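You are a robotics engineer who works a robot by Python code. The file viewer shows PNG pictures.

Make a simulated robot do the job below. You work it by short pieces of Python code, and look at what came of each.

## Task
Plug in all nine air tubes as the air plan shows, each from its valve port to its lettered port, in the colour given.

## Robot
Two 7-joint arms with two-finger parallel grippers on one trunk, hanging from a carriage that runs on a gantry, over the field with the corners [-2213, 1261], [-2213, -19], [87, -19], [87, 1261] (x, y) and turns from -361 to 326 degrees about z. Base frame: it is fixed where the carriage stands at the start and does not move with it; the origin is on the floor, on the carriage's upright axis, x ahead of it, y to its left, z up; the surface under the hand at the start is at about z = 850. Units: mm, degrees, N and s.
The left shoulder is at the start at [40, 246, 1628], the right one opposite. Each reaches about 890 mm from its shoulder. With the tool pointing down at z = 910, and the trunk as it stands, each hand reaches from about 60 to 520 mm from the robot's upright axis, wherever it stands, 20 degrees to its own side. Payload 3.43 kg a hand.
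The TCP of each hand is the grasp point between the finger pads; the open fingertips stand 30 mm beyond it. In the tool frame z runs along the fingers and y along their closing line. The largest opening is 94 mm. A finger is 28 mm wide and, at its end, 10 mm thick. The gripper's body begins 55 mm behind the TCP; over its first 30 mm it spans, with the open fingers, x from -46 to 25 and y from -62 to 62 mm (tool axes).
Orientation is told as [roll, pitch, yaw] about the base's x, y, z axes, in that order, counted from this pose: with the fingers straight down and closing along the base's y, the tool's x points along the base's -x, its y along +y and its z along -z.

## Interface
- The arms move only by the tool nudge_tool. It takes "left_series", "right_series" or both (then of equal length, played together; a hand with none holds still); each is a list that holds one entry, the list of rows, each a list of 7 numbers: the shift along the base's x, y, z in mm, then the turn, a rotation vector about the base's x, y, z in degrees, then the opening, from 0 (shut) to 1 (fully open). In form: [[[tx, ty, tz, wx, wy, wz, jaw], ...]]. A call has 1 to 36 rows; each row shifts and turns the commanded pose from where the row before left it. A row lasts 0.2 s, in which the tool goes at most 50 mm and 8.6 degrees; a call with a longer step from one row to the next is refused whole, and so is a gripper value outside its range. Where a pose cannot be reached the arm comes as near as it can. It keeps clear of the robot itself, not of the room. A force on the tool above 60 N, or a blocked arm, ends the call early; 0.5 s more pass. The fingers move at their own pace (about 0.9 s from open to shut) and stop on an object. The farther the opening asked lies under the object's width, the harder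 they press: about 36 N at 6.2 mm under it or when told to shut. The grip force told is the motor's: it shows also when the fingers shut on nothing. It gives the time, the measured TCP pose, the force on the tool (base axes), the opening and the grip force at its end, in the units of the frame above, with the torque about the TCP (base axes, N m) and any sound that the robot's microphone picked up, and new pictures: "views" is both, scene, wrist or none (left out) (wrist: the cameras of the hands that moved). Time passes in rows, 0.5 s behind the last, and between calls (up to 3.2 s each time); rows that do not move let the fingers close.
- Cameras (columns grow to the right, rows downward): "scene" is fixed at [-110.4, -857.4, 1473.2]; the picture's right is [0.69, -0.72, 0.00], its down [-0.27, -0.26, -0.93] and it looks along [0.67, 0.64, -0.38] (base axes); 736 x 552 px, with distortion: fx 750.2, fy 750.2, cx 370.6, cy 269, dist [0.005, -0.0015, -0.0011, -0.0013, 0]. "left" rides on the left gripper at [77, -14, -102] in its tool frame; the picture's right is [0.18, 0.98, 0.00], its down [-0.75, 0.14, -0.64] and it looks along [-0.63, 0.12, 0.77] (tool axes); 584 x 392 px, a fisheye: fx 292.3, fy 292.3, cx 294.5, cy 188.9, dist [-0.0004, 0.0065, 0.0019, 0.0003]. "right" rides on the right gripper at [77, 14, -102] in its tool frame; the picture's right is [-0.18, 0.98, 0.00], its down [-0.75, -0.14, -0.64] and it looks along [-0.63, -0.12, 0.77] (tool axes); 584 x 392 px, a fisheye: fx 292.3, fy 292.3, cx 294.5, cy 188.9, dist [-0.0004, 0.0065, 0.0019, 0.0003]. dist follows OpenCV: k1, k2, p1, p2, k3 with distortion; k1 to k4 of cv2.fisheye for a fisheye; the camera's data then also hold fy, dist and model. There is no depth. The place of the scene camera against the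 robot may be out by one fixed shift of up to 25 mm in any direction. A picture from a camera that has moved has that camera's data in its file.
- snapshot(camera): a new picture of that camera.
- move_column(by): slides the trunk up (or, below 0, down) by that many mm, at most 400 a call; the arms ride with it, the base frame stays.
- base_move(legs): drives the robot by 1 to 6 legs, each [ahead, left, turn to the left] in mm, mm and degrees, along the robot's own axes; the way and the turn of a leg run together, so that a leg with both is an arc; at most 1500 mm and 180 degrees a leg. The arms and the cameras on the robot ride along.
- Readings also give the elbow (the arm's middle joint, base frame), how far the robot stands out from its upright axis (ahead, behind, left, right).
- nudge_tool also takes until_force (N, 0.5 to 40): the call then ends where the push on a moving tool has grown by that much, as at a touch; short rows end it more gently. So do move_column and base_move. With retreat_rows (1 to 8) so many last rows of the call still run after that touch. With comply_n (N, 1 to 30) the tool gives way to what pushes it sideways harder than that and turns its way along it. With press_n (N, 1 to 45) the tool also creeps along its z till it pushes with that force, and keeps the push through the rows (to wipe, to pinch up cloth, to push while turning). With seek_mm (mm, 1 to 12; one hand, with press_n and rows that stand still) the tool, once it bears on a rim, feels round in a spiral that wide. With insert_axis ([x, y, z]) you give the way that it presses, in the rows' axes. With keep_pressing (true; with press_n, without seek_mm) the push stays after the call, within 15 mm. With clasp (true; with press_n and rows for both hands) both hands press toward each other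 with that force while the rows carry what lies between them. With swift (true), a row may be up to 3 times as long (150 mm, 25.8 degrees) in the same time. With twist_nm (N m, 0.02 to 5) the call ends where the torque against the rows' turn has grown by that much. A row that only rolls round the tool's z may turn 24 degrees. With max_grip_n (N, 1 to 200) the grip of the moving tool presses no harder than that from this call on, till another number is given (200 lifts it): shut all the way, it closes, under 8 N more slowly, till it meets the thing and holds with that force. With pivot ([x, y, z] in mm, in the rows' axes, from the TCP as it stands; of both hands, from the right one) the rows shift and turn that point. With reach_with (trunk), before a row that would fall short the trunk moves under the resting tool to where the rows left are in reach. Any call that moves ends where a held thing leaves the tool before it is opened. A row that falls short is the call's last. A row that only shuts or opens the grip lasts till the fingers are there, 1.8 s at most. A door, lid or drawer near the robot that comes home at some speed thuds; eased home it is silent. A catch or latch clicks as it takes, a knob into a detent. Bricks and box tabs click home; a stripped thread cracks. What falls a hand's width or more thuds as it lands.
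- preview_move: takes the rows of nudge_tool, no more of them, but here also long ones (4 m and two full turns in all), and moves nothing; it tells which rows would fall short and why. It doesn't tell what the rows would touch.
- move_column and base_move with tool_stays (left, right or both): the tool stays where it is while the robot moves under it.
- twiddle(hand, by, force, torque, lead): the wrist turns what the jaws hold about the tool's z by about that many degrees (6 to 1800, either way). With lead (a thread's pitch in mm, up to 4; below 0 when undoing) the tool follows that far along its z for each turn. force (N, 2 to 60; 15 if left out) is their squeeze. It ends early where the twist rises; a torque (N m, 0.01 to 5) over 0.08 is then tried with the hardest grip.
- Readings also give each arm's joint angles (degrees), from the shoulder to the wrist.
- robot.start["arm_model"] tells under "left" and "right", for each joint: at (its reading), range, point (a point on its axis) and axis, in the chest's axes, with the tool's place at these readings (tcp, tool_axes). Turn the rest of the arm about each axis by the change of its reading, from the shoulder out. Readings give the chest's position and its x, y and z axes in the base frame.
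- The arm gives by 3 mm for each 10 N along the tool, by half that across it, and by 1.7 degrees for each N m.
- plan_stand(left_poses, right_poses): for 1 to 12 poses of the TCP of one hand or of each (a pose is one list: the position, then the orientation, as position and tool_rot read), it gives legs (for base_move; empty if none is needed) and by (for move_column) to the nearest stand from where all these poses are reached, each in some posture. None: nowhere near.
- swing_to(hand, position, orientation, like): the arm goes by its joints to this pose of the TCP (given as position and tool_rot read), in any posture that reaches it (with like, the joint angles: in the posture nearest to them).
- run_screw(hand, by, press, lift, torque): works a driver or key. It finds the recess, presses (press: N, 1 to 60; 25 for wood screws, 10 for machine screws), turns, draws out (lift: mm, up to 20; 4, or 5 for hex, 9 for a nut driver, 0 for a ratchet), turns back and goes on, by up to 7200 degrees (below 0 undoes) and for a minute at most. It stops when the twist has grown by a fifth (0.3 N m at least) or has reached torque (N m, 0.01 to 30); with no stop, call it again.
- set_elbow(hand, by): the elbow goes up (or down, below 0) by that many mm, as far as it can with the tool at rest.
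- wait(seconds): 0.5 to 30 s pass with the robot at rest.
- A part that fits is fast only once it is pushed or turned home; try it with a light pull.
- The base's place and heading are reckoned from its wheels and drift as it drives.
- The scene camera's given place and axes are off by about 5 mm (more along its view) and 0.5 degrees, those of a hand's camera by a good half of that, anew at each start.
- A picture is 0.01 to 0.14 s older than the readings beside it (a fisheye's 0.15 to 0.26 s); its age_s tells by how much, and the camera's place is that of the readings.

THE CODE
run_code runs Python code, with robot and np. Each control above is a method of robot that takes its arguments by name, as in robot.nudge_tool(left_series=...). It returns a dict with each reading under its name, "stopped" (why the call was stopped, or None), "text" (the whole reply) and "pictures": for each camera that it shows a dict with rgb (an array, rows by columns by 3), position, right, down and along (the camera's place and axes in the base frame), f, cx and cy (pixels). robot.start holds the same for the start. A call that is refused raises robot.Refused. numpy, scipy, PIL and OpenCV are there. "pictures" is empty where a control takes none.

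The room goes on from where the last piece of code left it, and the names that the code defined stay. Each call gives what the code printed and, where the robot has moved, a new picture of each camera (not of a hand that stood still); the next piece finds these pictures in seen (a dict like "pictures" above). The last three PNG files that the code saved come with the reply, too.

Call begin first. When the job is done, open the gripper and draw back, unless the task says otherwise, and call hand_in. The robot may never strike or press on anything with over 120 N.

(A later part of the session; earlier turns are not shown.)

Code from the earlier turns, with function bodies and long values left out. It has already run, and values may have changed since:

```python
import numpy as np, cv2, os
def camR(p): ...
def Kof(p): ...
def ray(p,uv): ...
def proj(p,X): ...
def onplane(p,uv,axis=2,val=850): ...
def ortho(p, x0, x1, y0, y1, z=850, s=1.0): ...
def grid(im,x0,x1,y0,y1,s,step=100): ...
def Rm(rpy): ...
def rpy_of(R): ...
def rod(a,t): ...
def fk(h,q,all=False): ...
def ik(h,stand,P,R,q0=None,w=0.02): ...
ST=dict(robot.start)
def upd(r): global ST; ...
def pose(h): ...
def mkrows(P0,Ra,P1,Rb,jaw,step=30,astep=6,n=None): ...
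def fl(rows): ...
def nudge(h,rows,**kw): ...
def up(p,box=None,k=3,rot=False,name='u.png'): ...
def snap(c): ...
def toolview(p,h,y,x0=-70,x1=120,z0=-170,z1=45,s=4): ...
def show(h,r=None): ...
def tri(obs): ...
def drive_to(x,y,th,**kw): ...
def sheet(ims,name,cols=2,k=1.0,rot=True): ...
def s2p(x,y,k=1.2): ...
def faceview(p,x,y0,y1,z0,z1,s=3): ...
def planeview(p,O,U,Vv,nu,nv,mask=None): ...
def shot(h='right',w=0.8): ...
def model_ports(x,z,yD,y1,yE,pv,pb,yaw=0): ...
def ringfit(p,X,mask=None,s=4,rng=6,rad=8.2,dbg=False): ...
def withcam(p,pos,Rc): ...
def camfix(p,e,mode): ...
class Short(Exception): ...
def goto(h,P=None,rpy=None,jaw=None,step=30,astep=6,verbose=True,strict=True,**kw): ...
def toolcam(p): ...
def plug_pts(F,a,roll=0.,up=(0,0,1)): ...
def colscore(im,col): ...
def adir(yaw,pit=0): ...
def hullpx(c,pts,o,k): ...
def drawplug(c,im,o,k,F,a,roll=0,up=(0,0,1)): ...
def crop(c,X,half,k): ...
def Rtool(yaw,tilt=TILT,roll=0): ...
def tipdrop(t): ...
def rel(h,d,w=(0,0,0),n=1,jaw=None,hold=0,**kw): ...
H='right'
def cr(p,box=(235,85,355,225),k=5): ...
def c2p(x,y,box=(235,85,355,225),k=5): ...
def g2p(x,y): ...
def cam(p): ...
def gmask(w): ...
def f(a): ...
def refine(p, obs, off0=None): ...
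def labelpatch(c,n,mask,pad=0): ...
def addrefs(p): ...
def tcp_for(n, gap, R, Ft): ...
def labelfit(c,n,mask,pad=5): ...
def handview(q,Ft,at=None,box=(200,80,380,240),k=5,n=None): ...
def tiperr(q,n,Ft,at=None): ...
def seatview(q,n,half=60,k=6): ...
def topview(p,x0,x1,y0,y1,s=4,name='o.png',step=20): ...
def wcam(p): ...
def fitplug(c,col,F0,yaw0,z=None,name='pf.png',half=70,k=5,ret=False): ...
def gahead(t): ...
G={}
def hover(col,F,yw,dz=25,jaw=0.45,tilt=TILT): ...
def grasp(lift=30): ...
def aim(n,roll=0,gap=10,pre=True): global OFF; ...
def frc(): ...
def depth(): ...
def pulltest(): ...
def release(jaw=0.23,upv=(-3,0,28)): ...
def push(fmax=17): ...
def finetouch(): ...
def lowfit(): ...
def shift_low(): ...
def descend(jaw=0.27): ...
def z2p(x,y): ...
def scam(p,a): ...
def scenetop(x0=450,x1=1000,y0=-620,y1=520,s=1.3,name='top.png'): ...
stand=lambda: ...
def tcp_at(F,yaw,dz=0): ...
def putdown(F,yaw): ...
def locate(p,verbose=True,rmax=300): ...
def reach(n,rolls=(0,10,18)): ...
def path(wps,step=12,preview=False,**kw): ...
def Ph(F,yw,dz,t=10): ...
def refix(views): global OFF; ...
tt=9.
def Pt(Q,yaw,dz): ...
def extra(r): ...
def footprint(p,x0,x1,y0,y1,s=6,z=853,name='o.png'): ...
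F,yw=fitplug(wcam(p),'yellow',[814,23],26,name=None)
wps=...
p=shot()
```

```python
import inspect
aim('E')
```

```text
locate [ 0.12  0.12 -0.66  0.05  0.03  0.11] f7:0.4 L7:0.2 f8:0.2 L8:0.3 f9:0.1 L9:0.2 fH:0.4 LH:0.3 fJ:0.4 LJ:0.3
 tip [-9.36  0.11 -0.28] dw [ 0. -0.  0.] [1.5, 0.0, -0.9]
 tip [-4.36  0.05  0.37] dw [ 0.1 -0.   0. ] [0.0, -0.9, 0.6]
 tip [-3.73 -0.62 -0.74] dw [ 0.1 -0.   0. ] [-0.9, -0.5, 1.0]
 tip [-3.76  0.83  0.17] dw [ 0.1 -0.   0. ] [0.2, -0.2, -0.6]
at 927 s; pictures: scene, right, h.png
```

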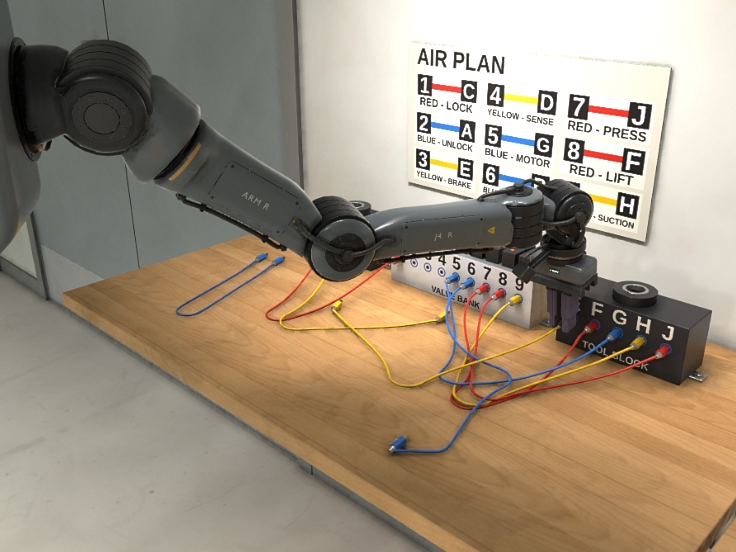

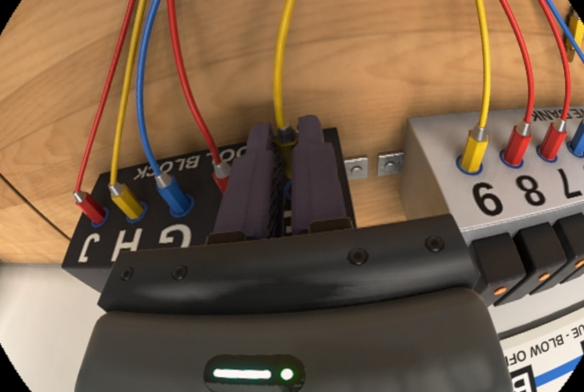

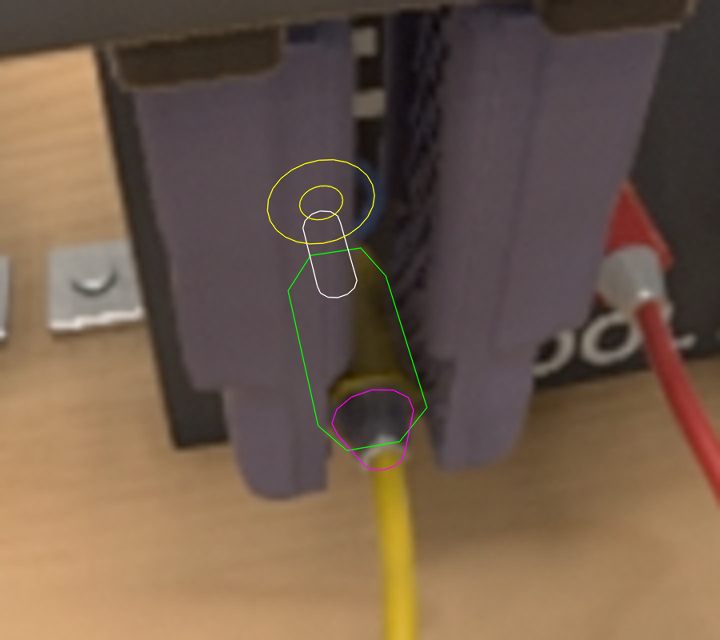

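```python
p=shot(); q=locate(p); e=tiperr(q,'E',G['Ft'],G['at']); print(e); G['e']=e
push(); pulltest(); release()
```

```text
locate [ 0.95 -0.95 -0.44  0.02  0.04  0.1 ] f7:0.4 L7:0.2 f8:0.2 L8:0.3 f9:0.1 L9:0.2 LG:0.2 fH:0.5 LH:0.2 fJ:0.6 LJ:0.1
[-3.83833472 -0.57839226  0.13171695]
1.0:[-0.5, 0.2, -0.4] | 2.5:[-0.8, 1.5, -0.3] | 4.0:[-2.9, 0.6, 0.1] | 5.5:[-4.6, -0.1, 1.7] | 7.0:[-2.8, -0.5, -0.2] | 8.5:[-5.9, 0.1, 2.5] | 10.0:[-6.3, 1.0, 2.6] | 11.5:[-9.4, 1.6, 3.3] | 13.0:[-11.2, 1.3, 4.3] | 14.5:[-8.7, 0.5, 3.2] | 16.0:[-9.4, 0.7, 4.2]['heard: snap'] | 17.5:[-11.3, 0.6, 3.8] | 19.0:[-15.6, 0.9, 5.9] | 20.5:[-19.9, 1.1, 8.5]
snap True depth [13.38 -0.02 -0.55]
pull [ 4.5  0.5 -1.9] depth [13.33 -0.   -0.38]
rest [ 1.1 -0.1 -3. ]
open force [-0.7 -0.2  0.4]
at 954 s; pictures: scene, right, s.png
```

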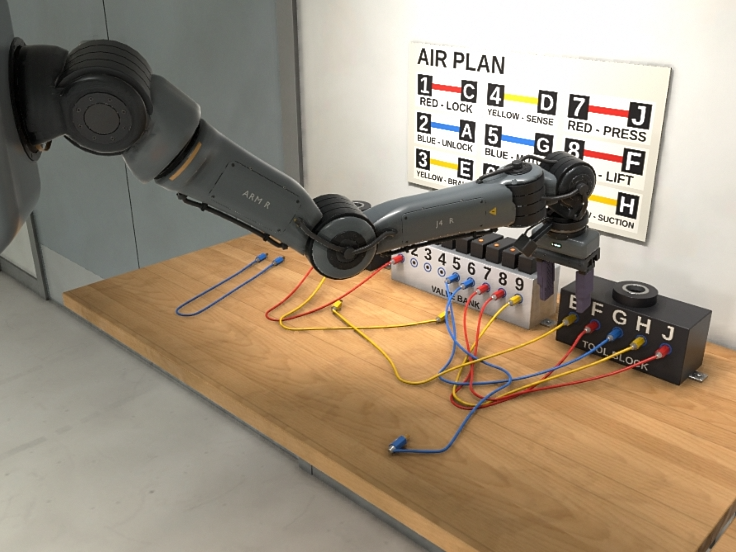

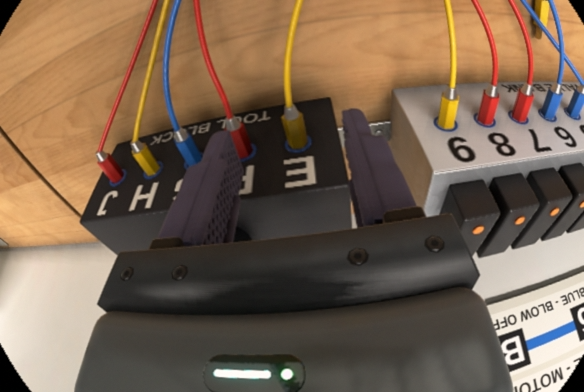

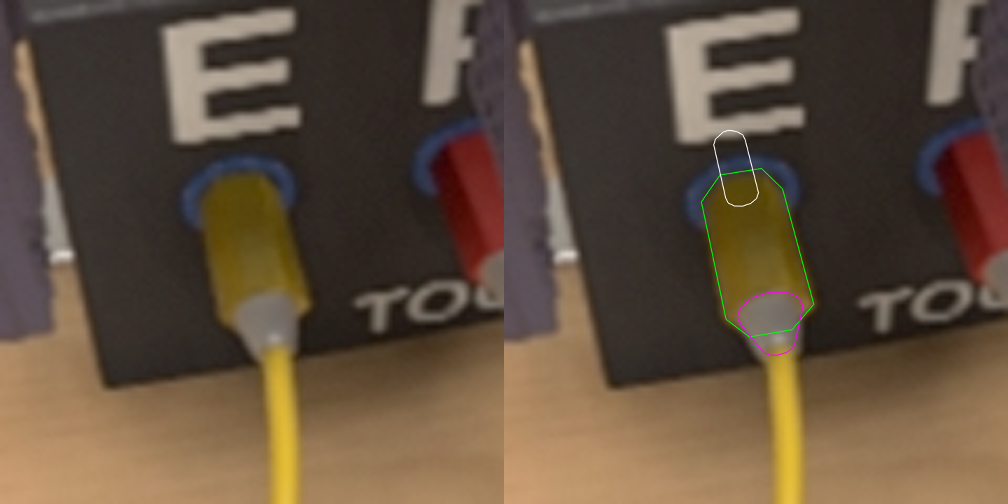

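```python
path([(np.array([870,-250,990.]),Rtool(0,15)),(np.array([865,-40,975.]),Rtool(5,13))],step=20)
rel(H,[0,0,0],jaw=1.0)
p=shot(); q=locate(p); topview(p,700,970,-180,140,s=3); scenetop()
```

```text
right t 959.5 P [863.7, -39.4, 974.6] rot [0.1, -13.1, 4.8] F [-0.5, 0.1, 0.1] T [-0.02, 0.05, -0.02] w 56.6 0.0 stop: None []
locate [ 0.89 -0.13 -0.22 -0.03 -0.   -0.02] o3:0.0 L3:0.0 o4:0.1 L4:0.1 L5:0.1 L6:0.1 L9:0.0
at 961 s; pictures: scene, right, o.png, top.png
```

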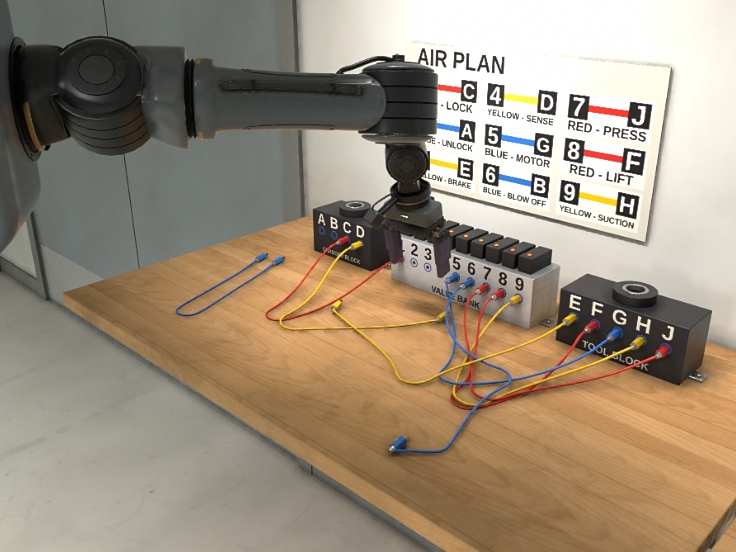

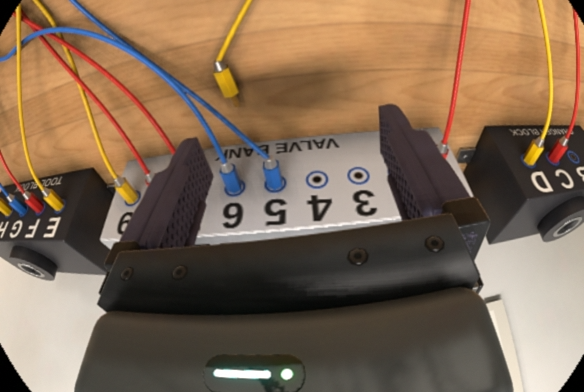

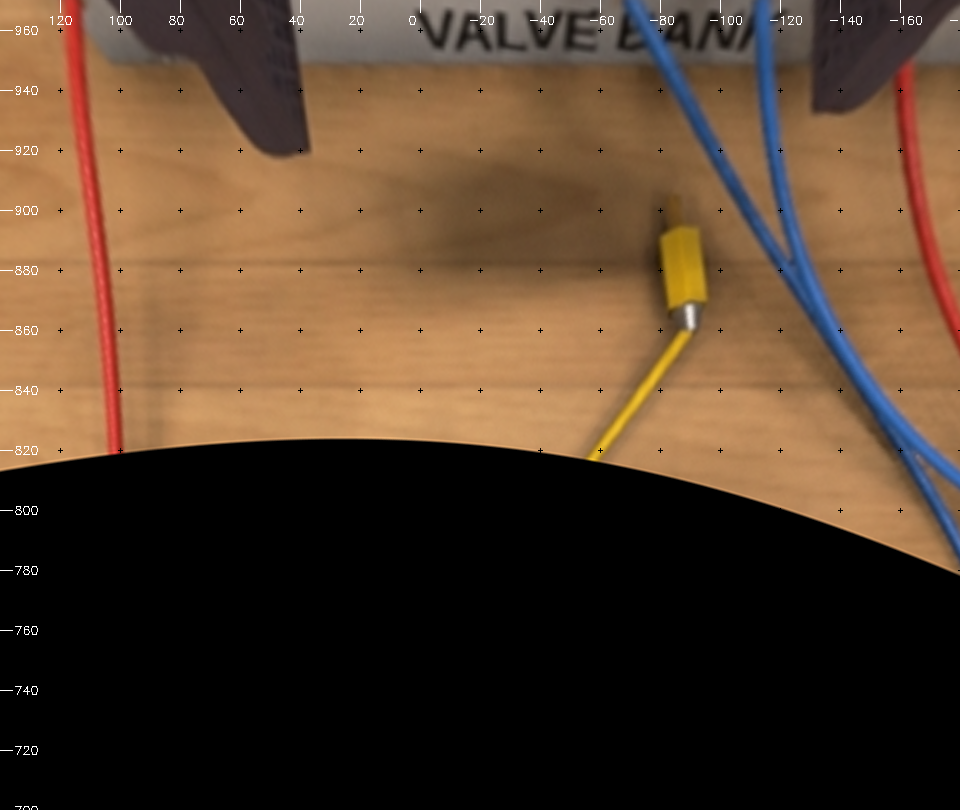

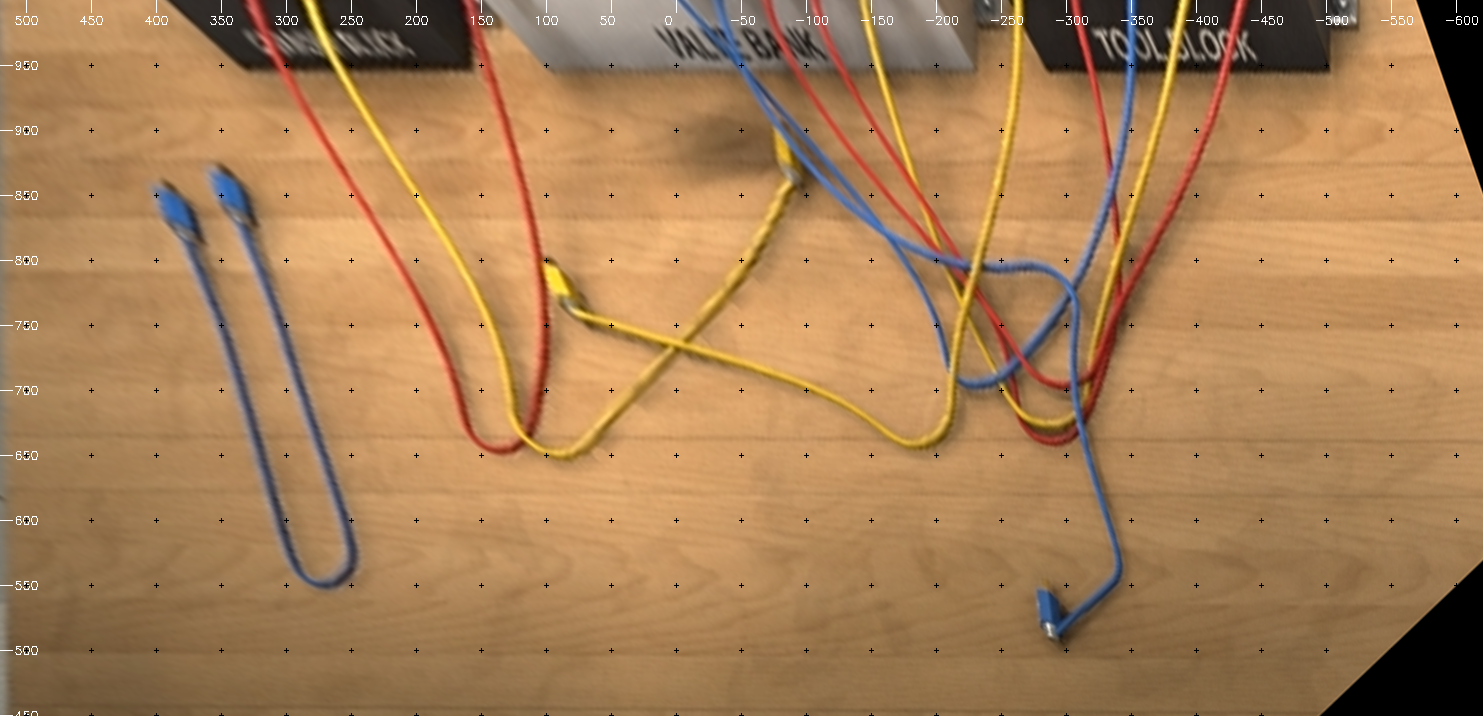

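```python
F,yw=fitplug(wcam(p),'yellow',[893,-86],8,name='pf.png'); print(F,yw)
lat=rod([0,0,1],np.radians(yw))@np.array([0,1.,0])
goto(H,Ph(F,yw,70)+38*lat,Rtool(yw,10),jaw=0.26,step=15)
goto(H,Ph(F,yw,20)+38*lat,Rtool(yw,10),step=10,until_force=3)
p=shot(); F,yw=fitplug(wcam(p),'yellow',F,yw,name='pf.png'); print(F,yw)
```

```text
[891.21199129 -85.43962674 856.        ] 8.812530237528652
right t 962.4 P [864.5, -50.3, 952.1] rot [-0.1, -10.4, 9.3] F [1.2, 0.2, -0.5] T [-0.03, 0.01, 0.03] w 24.8 0.1 stop: None []
right t 964.8 P [863.0, -51.6, 902.6] rot [0.0, -9.7, 8.8] F [1.5, -0.3, 0.1] T [0.01, 0.01, 0.02] w 24.8 0.0 stop: None []
[892.24815866 -87.54331346 856.        ] 6.491314723828319
at 966 s; pictures: scene, right, pf.png
```

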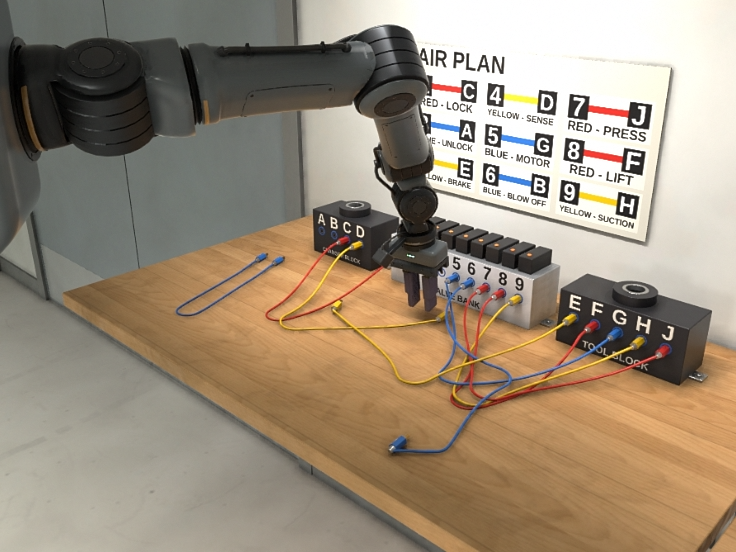

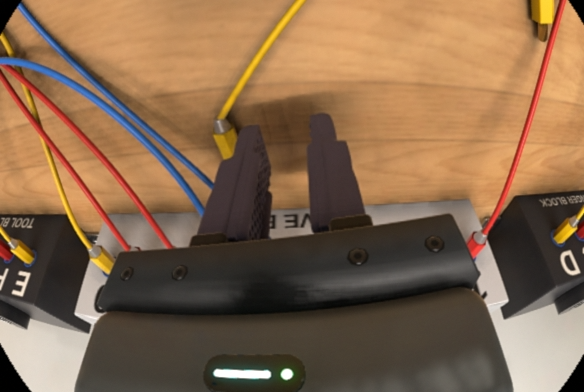

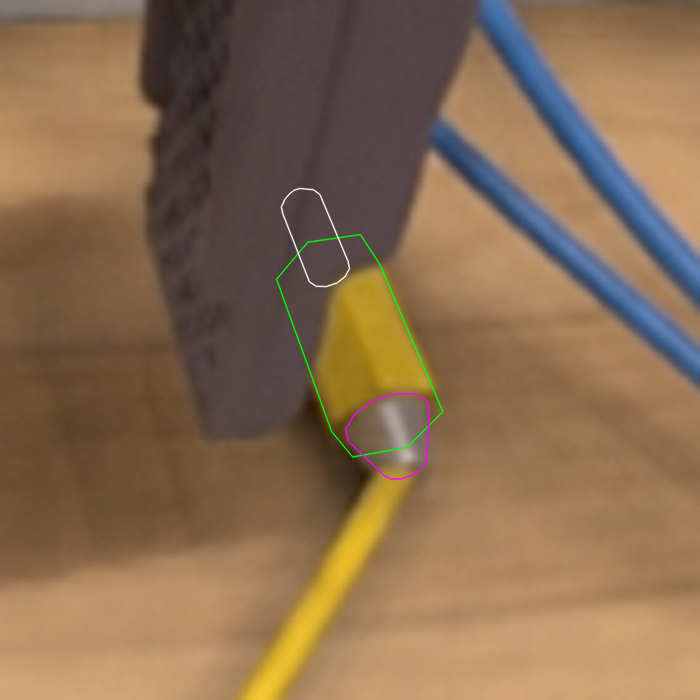

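```python
F=np.array([891.7,-86.3,856]); yw=8.0
r=goto(H,Ph(F,yw,19),Rtool(yw,10),step=6,until_force=4)
p=shot(); F,yw2,im=fitplug(wcam(p),'yellow',F,yw,name='pf.png',ret=True); print(F,yw2,ST['right_contact_force'])
G.update(col='yellow',F=F,yw=(yw+yw2)/2,tilt=10,ims=[im])
```

```text
right t 967.5 P [868.4, -88.8, 900.5] rot [0.3, -10.2, 7.8] F [0.0, 1.1, -0.5] T [-0.01, 0.02, 0.01] w 24.9 0.1 stop: None []
[890.15898247 -85.45125078 856.        ] 9.263273968777836 [0.9, 0.2, 0.0]
at 968 s; pictures: scene, right, pf.png
```

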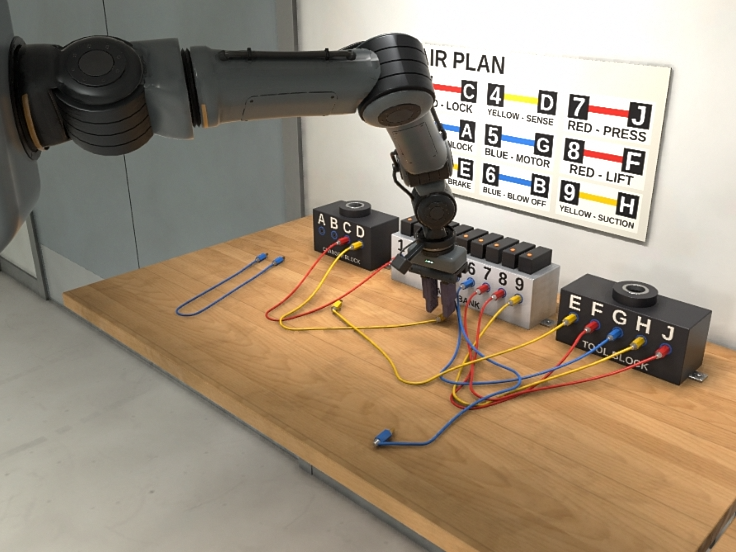

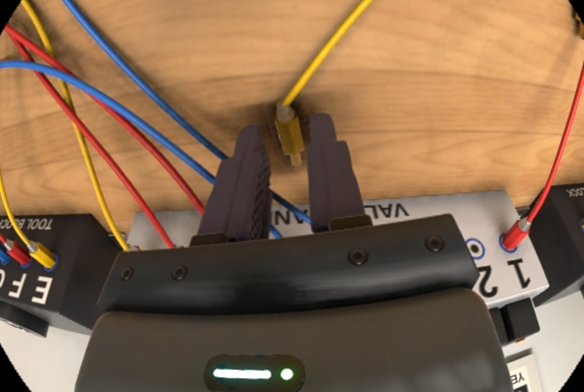

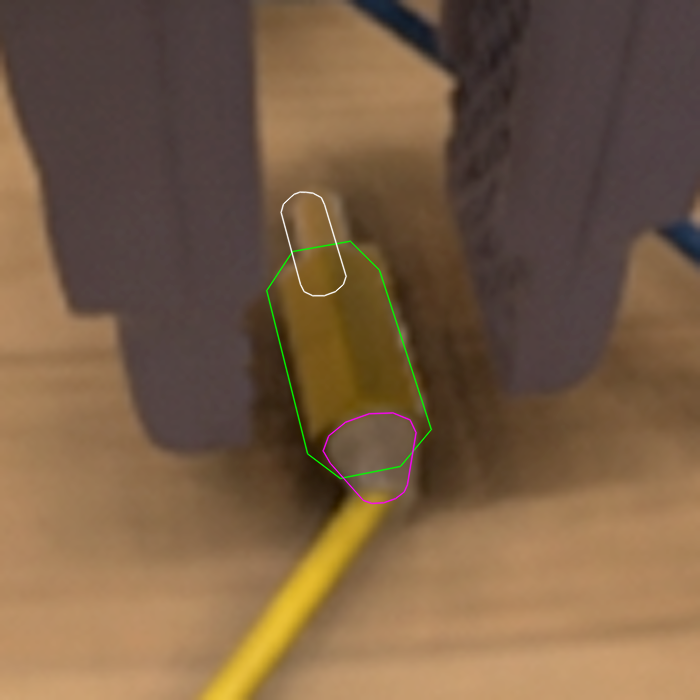

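```python
scenetop(x0=420)
descend(jaw=0.26)
```

```text
mid fit [891.9 -84.3 856. ] 10.0 corr [0.3 1.  0. ]
table at 850.4 by picture 849.8 [0.3, 0.1, 0.3]
low fit rel [ 21.8  -0.8 -26. ] 0.2
at 974 s; pictures: scene, right, top.png, c.png
```

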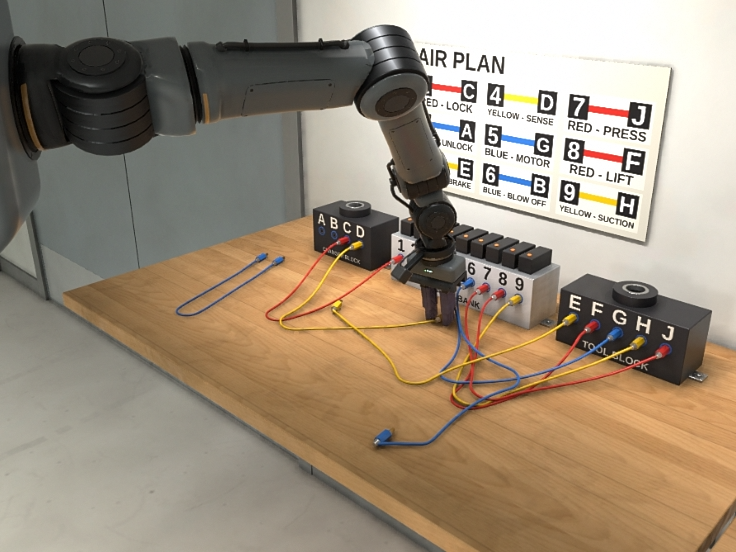

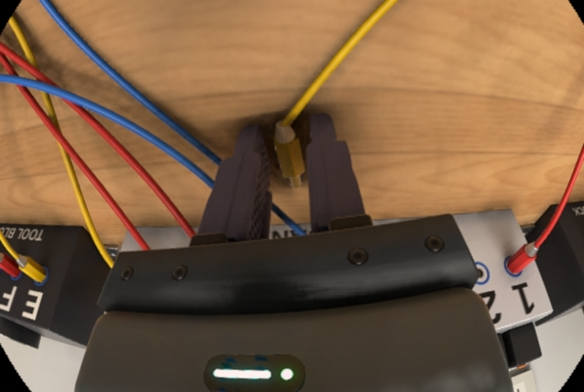

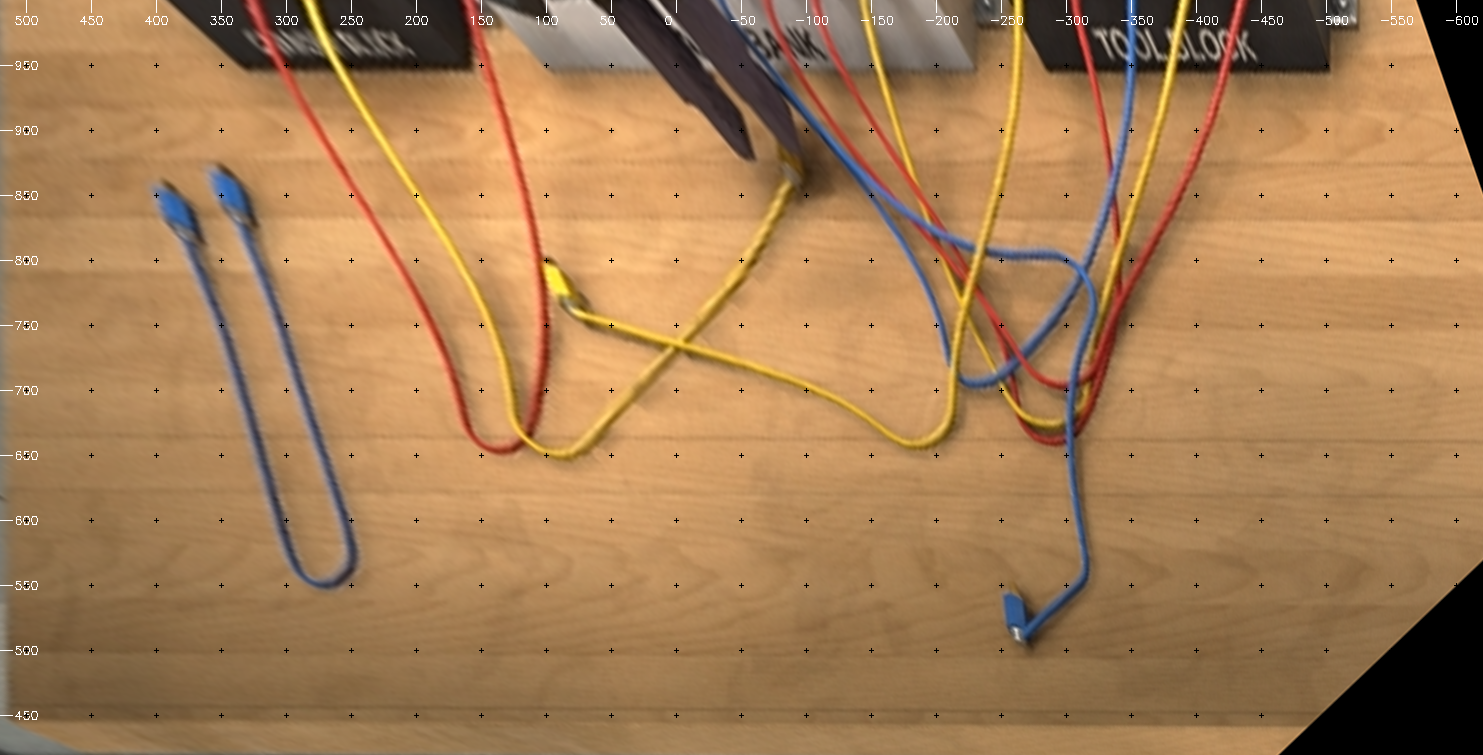

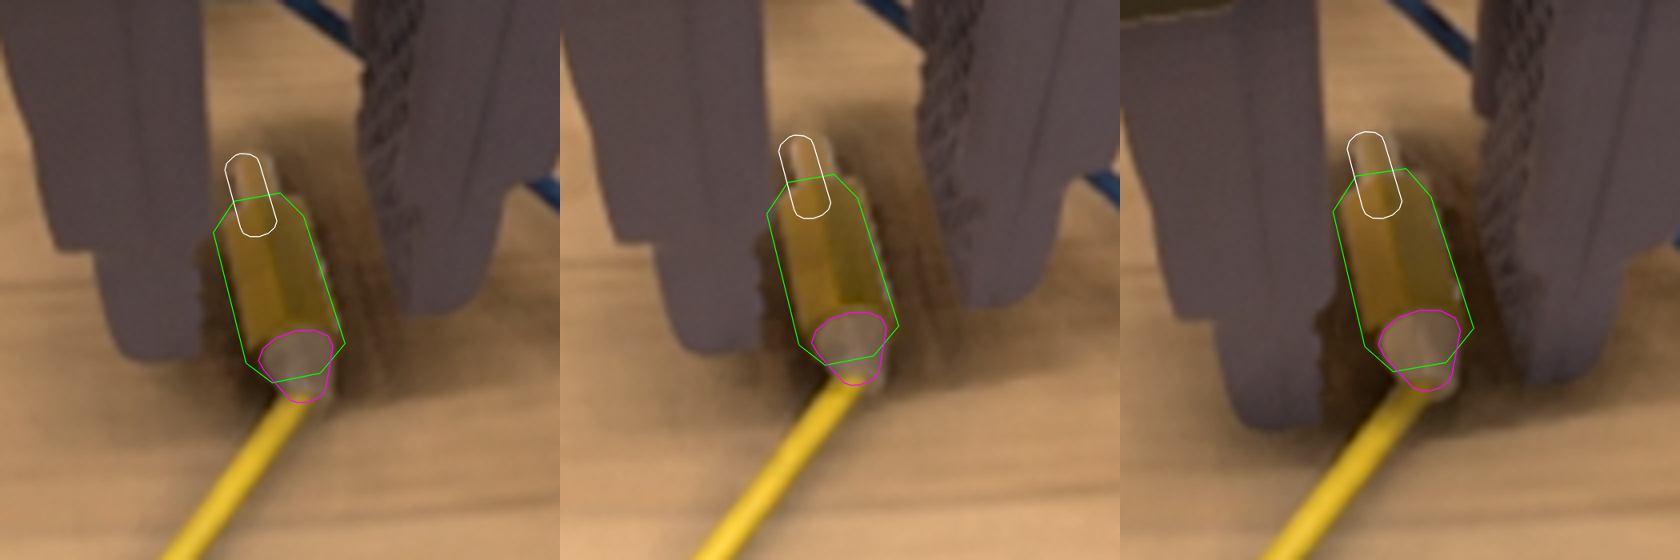

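```python
grasp(lift=10)
P,R=pose(H)
path([(np.array([868,-24,895.]),Rtool(3,10)),(np.array([880,-24,935.]),Rtool(0,10))],step=8)
aim('4',pre=False)
```

```text
grip 11.2 35.2
right t 976.0 P [870.6, -86.5, 891.7] rot [-0.2, -10.0, 8.6] F [-0.8, 0.4, -0.6] T [-0.02, -0.03, -0.03] w 11.1 35.4 stop: None []
right t 980.0 P [879.4, -25.7, 935.8] rot [-0.3, -10.2, 0.2] F [-0.1, 0.9, -0.6] T [0.0, 0.01, 0.02] w 11.1 35.9 stop: None []
locate [ 0.38 -0.   -0.92 -0.11  0.   -0.07] f1:0.2 L1:0.2 o2:0.1 L2:0.0 o3:0.2 f7:0.3 f8:0.4 L8:0.2 L9:0.2
 tip [-8.96  1.45 -0.79] dw [-0.2 -0.1 -0.1] [0.0, -0.2, -1.0]
 tip [-4.32 -0.17  0.25] dw [-0.2 -0.1 -0.1] [0.8, 0.4, 0.0]
at 984 s; pictures: scene, right, h.png
```

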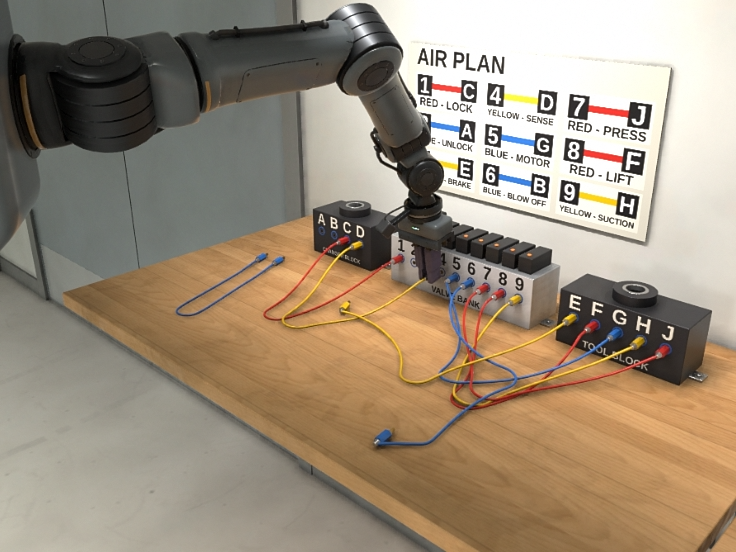

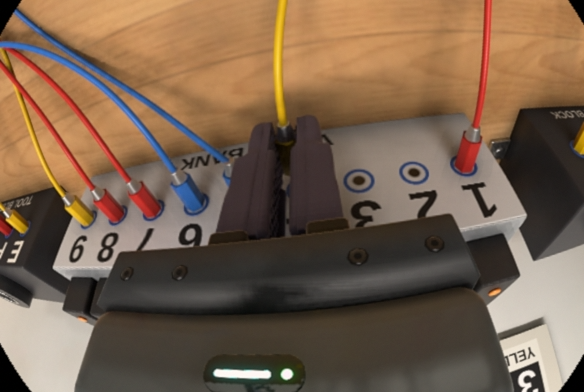

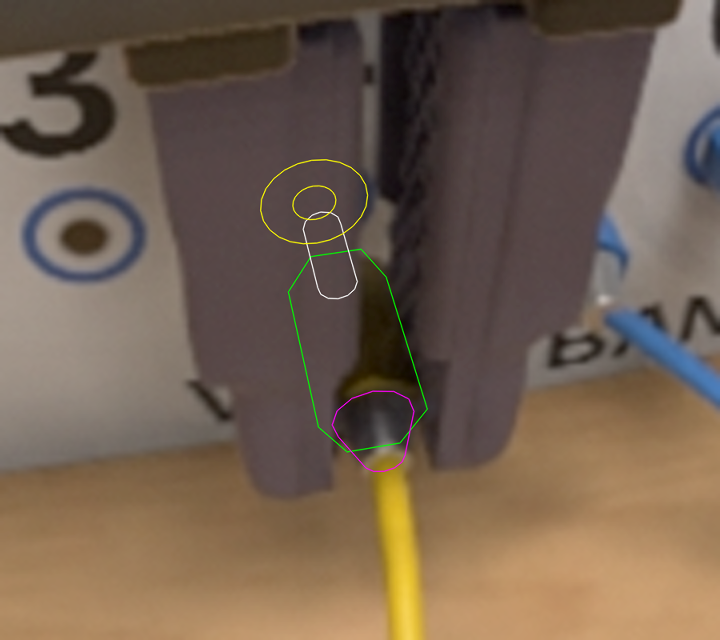

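```python
push(); pulltest(); release(jaw=0.21)
```

```text
1.0:[0.3, -0.4, 0.4] | 2.5:[1.2, -0.8, -0.6] | 4.0:[-1.4, 1.0, -2.1] | 5.5:[-2.9, 1.5, -1.9] | 7.0:[-3.7, -0.3, -2.6] | 8.5:[-2.8, 1.9, 0.1] | 10.0:[-4.5, 2.6, 0.6] | 11.5:[-6.0, 1.2, 2.4] | 13.0:[-8.5, 0.4, 3.0] | 14.5:[-8.9, 0.1, 1.9] | 16.0:[-9.1, 1.0, 0.9] | 17.5:[-9.2, 1.0, 1.5]['right hand out of reach, approached as far as the arm can: row 1 (row 1: joint 1, 7 at its end (1 is at the shoulder); short by 3.0 mm and 0.0 degrees)'] | 19.0:[-11.6, 0.7, 0.1] | 20.5:[-11.4, 0.9, -0.3] | 22.0:[-10.9, 0.1, -0.2] | 23.5:[-12.2, 2.4, -0.5] | 25.0:[-9.0, 2.0, -5.4] | 26.5:[-9.5, 2.4, -5.5]['right hand out of reach, approached as far as the arm can: row 1 (row 1: joint 1, 7 at its end (1 is at the shoulder); short by 3.0 mm and 0.0 degrees)'] | 28.0:[-8.1, 2.4, -7.3] | 29.5:[-6.9, 4.5, -10.7] | 31.0:[-9.7, 2.5, -9.1]['heard: snap'] | 32.5:[-8.9, 2.5, -8.6]['right hand out of reach, approached as far as the arm can: row 1 (row 1: joint 1, 7 at its end (1 is at the shoulder); short by 4.0 mm and 0.0 degrees)']
snap True depth [13.27  0.15 -1.22]
pull [  5.1   2.2 -13.9] depth [14.14  0.16 -0.97]
Traceback (most recent call last):
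  File "code110", line 1, in <module>
    push(); pulltest(); release(jaw=0.21)
            ~~~~~~~~^^
  File "code37", line 25, in pulltest
    if f[0]<3 or abs(e[0]-G['dep'][0])>0.6: raise Short('gave on pull')
                                            ^^^^^^^^^^^^^^^^^^^^^^^^^^^
Short: gave on pull
at 1009 s; pictures: scene, right
```

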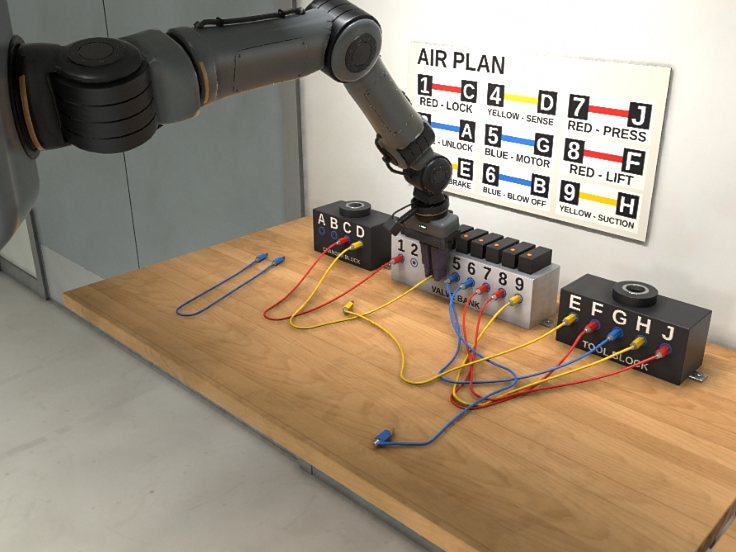

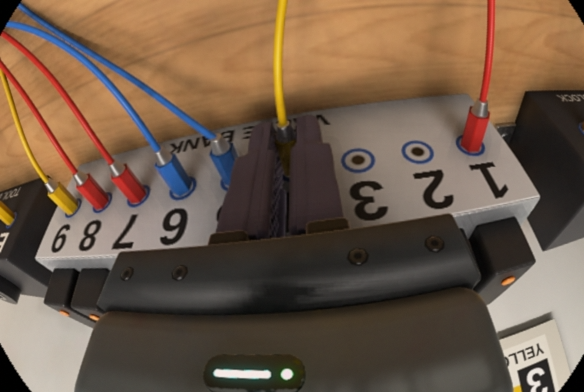

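```python
show(H); print(ST['right_joint angles'],ST['chest position'])
for j in robot.start['arm_model']['right']['joints'] if 'joints' in robot.start['arm_model']['right'] else []: print(j['range'])
r=rel(H,[1.0,0.3,-1.5],hold=3); show(H); print(extra(r))
r=rel(H,[0.5,0,-1.0],hold=3); show(H); print(extra(r),ST['right_joint angles'],depth())
```

```text
right t 1009.3 P [933.4, -24.1, 930.2] rot [0.6, -9.8, 0.2] F [5.3, 2.5, -15.0] T [0.05, 0.31, 0.04] w 11.1 36.3 stop: None []
[-67.0, 120.4, -0.2, 61.7, -20.9, 28.4, 163.9] [82.1, 59.9, 1325.5]
right t 1010.2 P [933.4, -24.1, 930.2] rot [0.6, -9.8, 0.2] F [3.1, 3.2, -11.5] T [0.02, 0.25, 0.05] w 11.1 35.8 stop: None []
[]
right t 1011.1 P [933.4, -24.1, 930.2] rot [0.6, -9.8, 0.2] F [-2.3, 2.6, -7.6] T [0.07, 0.25, 0.09] w 11.1 36.6 stop: None []
[] [-66.8, 119.5, 1.9, 61.5, -23.4, 28.0, 161.8] [14.12065891  0.14739832 -0.96795714]
at 1012 s; pictures: scene
```

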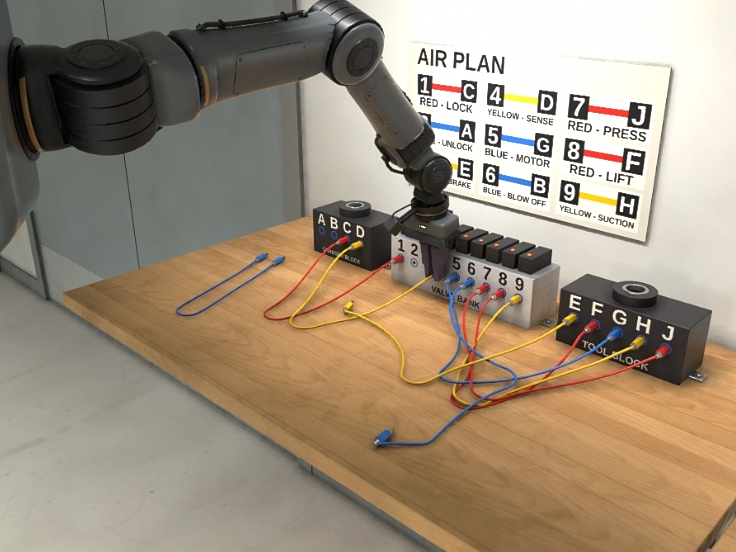

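```python
r=rel(H,[0,0.3,-1.5],hold=3); show(H); print(extra(r))
G['dep']=depth(); print(G['dep'])
pulltest(); release(jaw=0.21); print(ST['right_joint angles'])
```

```text
right t 1012.5 P [933.4, -24.0, 930.1] rot [0.6, -10.0, 0.0] F [-2.8, 0.6, -1.7] T [0.06, 0.12, 0.04] w 11.1 36.0 stop: None []
[]
[14.135443    0.14199023 -0.98596793]
pull [ 5.9  1.8 -7.5] depth [14.14  0.17 -0.94]
rest [ 1.1  2.  -4.9]
open force [-0.1 -0.2 -0.4]
[-48.9, 116.8, -4.5, 71.6, -32.9, 22.8, 157.0]
at 1022 s; pictures: scene, right, s.png
```

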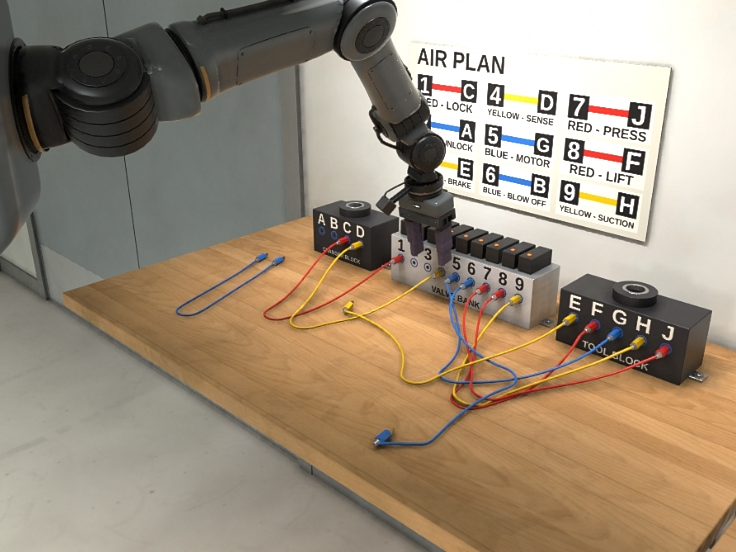

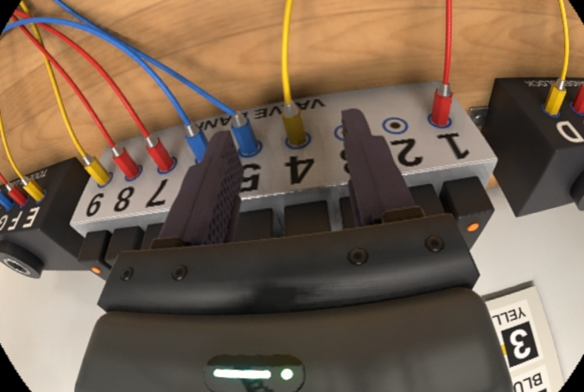

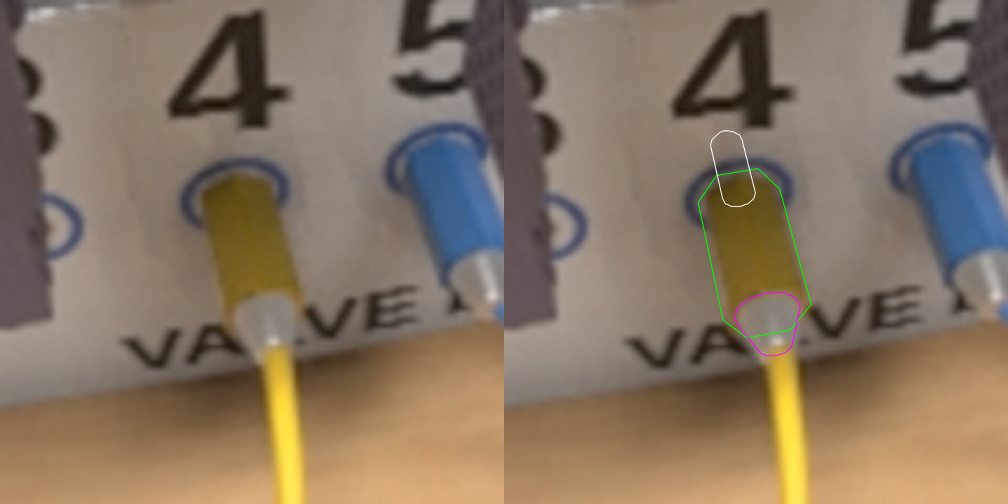

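```python
goto(H,np.array([860,10,985.]),Rtool(10,13),jaw=1.0,step=15); print(ST['right_joint angles'],[k for k in ST if 'elbow' in k])
r=upd(robot.set_elbow(hand='right',by=-130)); print(r['text'][:1500])
```

```text
right t 1023.7 P [857.9, 9.6, 985.8] rot [0.0, -12.7, 10.2] F [-0.7, 0.7, 0.1] T [-0.02, 0.02, -0.03] w 93.7 0.0 stop: None []
[-33.7, 116.5, -12.1, 89.1, -35.0, 11.3, 151.7] ['left_elbow', 'right_elbow']
time_s: 1025.6
left_position: [171.7, 680.0, 1070.9]
left_tool_rot: [-0.1, -40.1, 55.7]
left_contact_force: [-0.5, -0.8, 0.5]
left_wrist_torque: [0.02, 0.01, 0.05]
left_grip_width: 94.1
left_finger_force: 0.0
left_joint angles: [20.5, 11.8, -15.0, 114.4, 67.2, -96.0, -48.7]
left_elbow: [-63.1, 387.2, 1017.0]
right_position: [860.4, 9.8, 986.1]
right_tool_rot: [0.1, -12.7, 10.2]
right_contact_force: [0.6, -0.6, 0.5]
right_wrist_torque: [-0.01, 0.0, 0.02]
right_grip_width: 93.7
right_finger_force: 0.1
right_joint angles: [-44.2, 95.2, 25.8, 84.4, -62.6, -3.3, 133.6]
right_elbow: [614.3, -195.4, 1332.1]
right hand out of reach, approached as far as the arm can: row 1
trunk travel left (down, up): [-471.0, 310.0]
robot x, y, heading: [84.4, 58.8, 55.4]
stands out: [591.0, 94.0, 373.0, 722.0]
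chest position: [83.1, 59.7, 1320.1]
chest axes: [[0.5699, 0.8217, 0.0002], [-0.8217, 0.5699, -0.0004], [-0.0004, 0.0, 1.0]]
stops so far: 1
at 1026 s; pictures: scene, right
```

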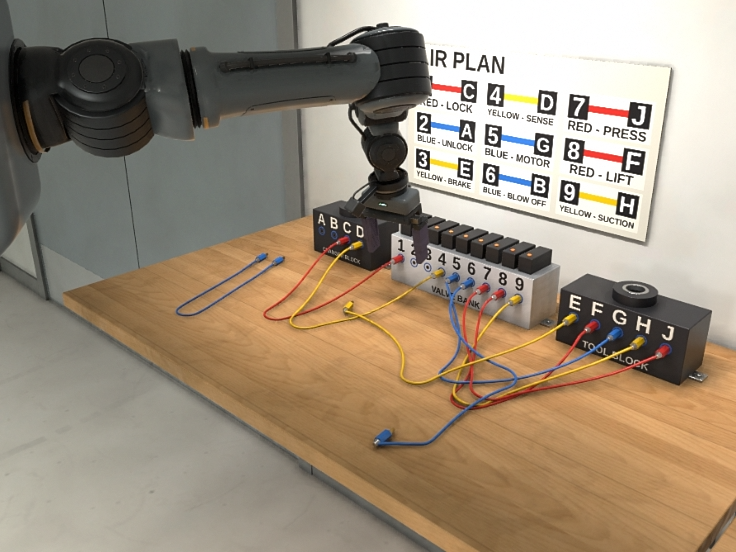

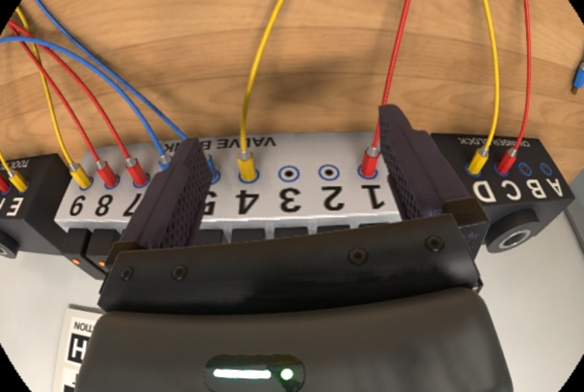

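```python
r=upd(robot.set_elbow(hand='right',by=-150)); print(ST['right_joint angles'],ST['right_elbow'],extra(r))
am=robot.start['arm_model']['right']; 
try: print([j['range'] for j in am['joints']])
except Exception as e: print(am.keys() if hasattr(am,'keys') else am)
goto(H,np.array([775,55,945.]),Rtool(15,15),step=15); print(ST['right_joint angles'],ST['right_elbow'])
p=shot(); topview(p,690,900,-60,170,s=4)
```

```text
[-45.9, 94.9, 28.3, 84.3, -63.4, -3.6, 133.3] [612.7, -198.0, 1330.9] ['right hand out of reach, approached as far as the arm can: row 1']
dict_keys(['at', 'range', 'point', 'axis', 'slides', 'tcp', 'tool_axes'])
right t 1028.7 P [775.4, 57.5, 942.8] rot [-0.2, -15.1, 14.8] F [0.8, -0.8, -0.2] T [0.04, 0.01, 0.02] w 93.7 0.1 stop: None []
[-48.0, 94.0, 24.1, 102.3, -57.2, -14.7, 143.4] [612.6, -201.9, 1319.1]
at 1029 s; pictures: scene, right, o.png
```

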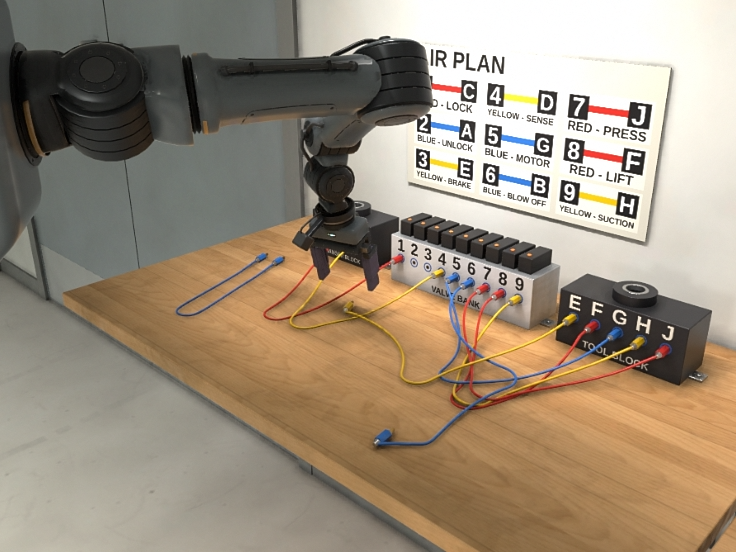

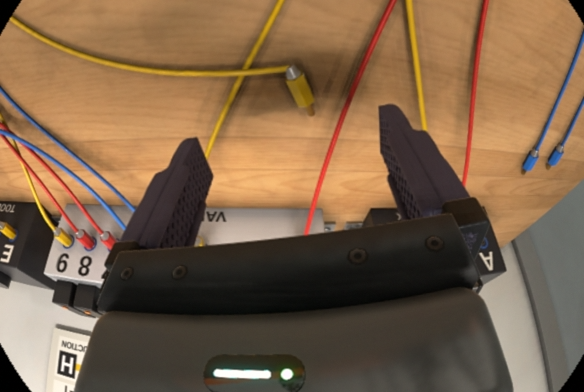

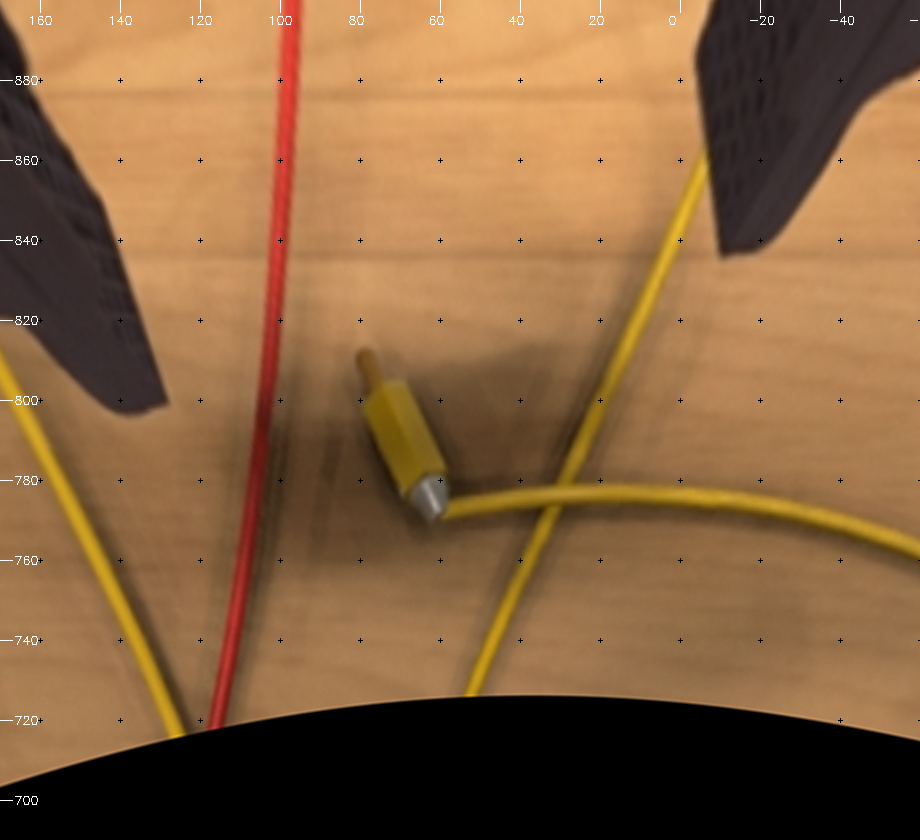

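```python
print(am['range'])
F,yw=fitplug(wcam(p),'yellow',[801,74],24); print(F,yw)
hover('yellow',F,yw,dz=25,jaw=0.25); footprint(G['ph'],750,840,20,120,s=8)
```

```text
[[-66.0, 170.0], [-23.0, 147.0], [-147.0, 147.0], [2.0, 144.0], [-84.0, 84.0], [-115.0, 115.0], [-172.0, 172.0]]
[799.77509484  74.04026715 856.        ] 26.07090855355127
right t 1030.7 P [780.3, 63.1, 909.4] rot [0.1, -10.1, 26.1] F [0.5, -0.1, 0.2] T [0.02, 0.02, 0.0] w 24.0 0.1 stop: None []
hover fit [802.2  72.5 856. ] 25.9 [-53.6, 105.1, 15.8, 96.2, -43.5, -2.3, 136.4]
at 1032 s; pictures: scene, right, pf.png, o.png
```

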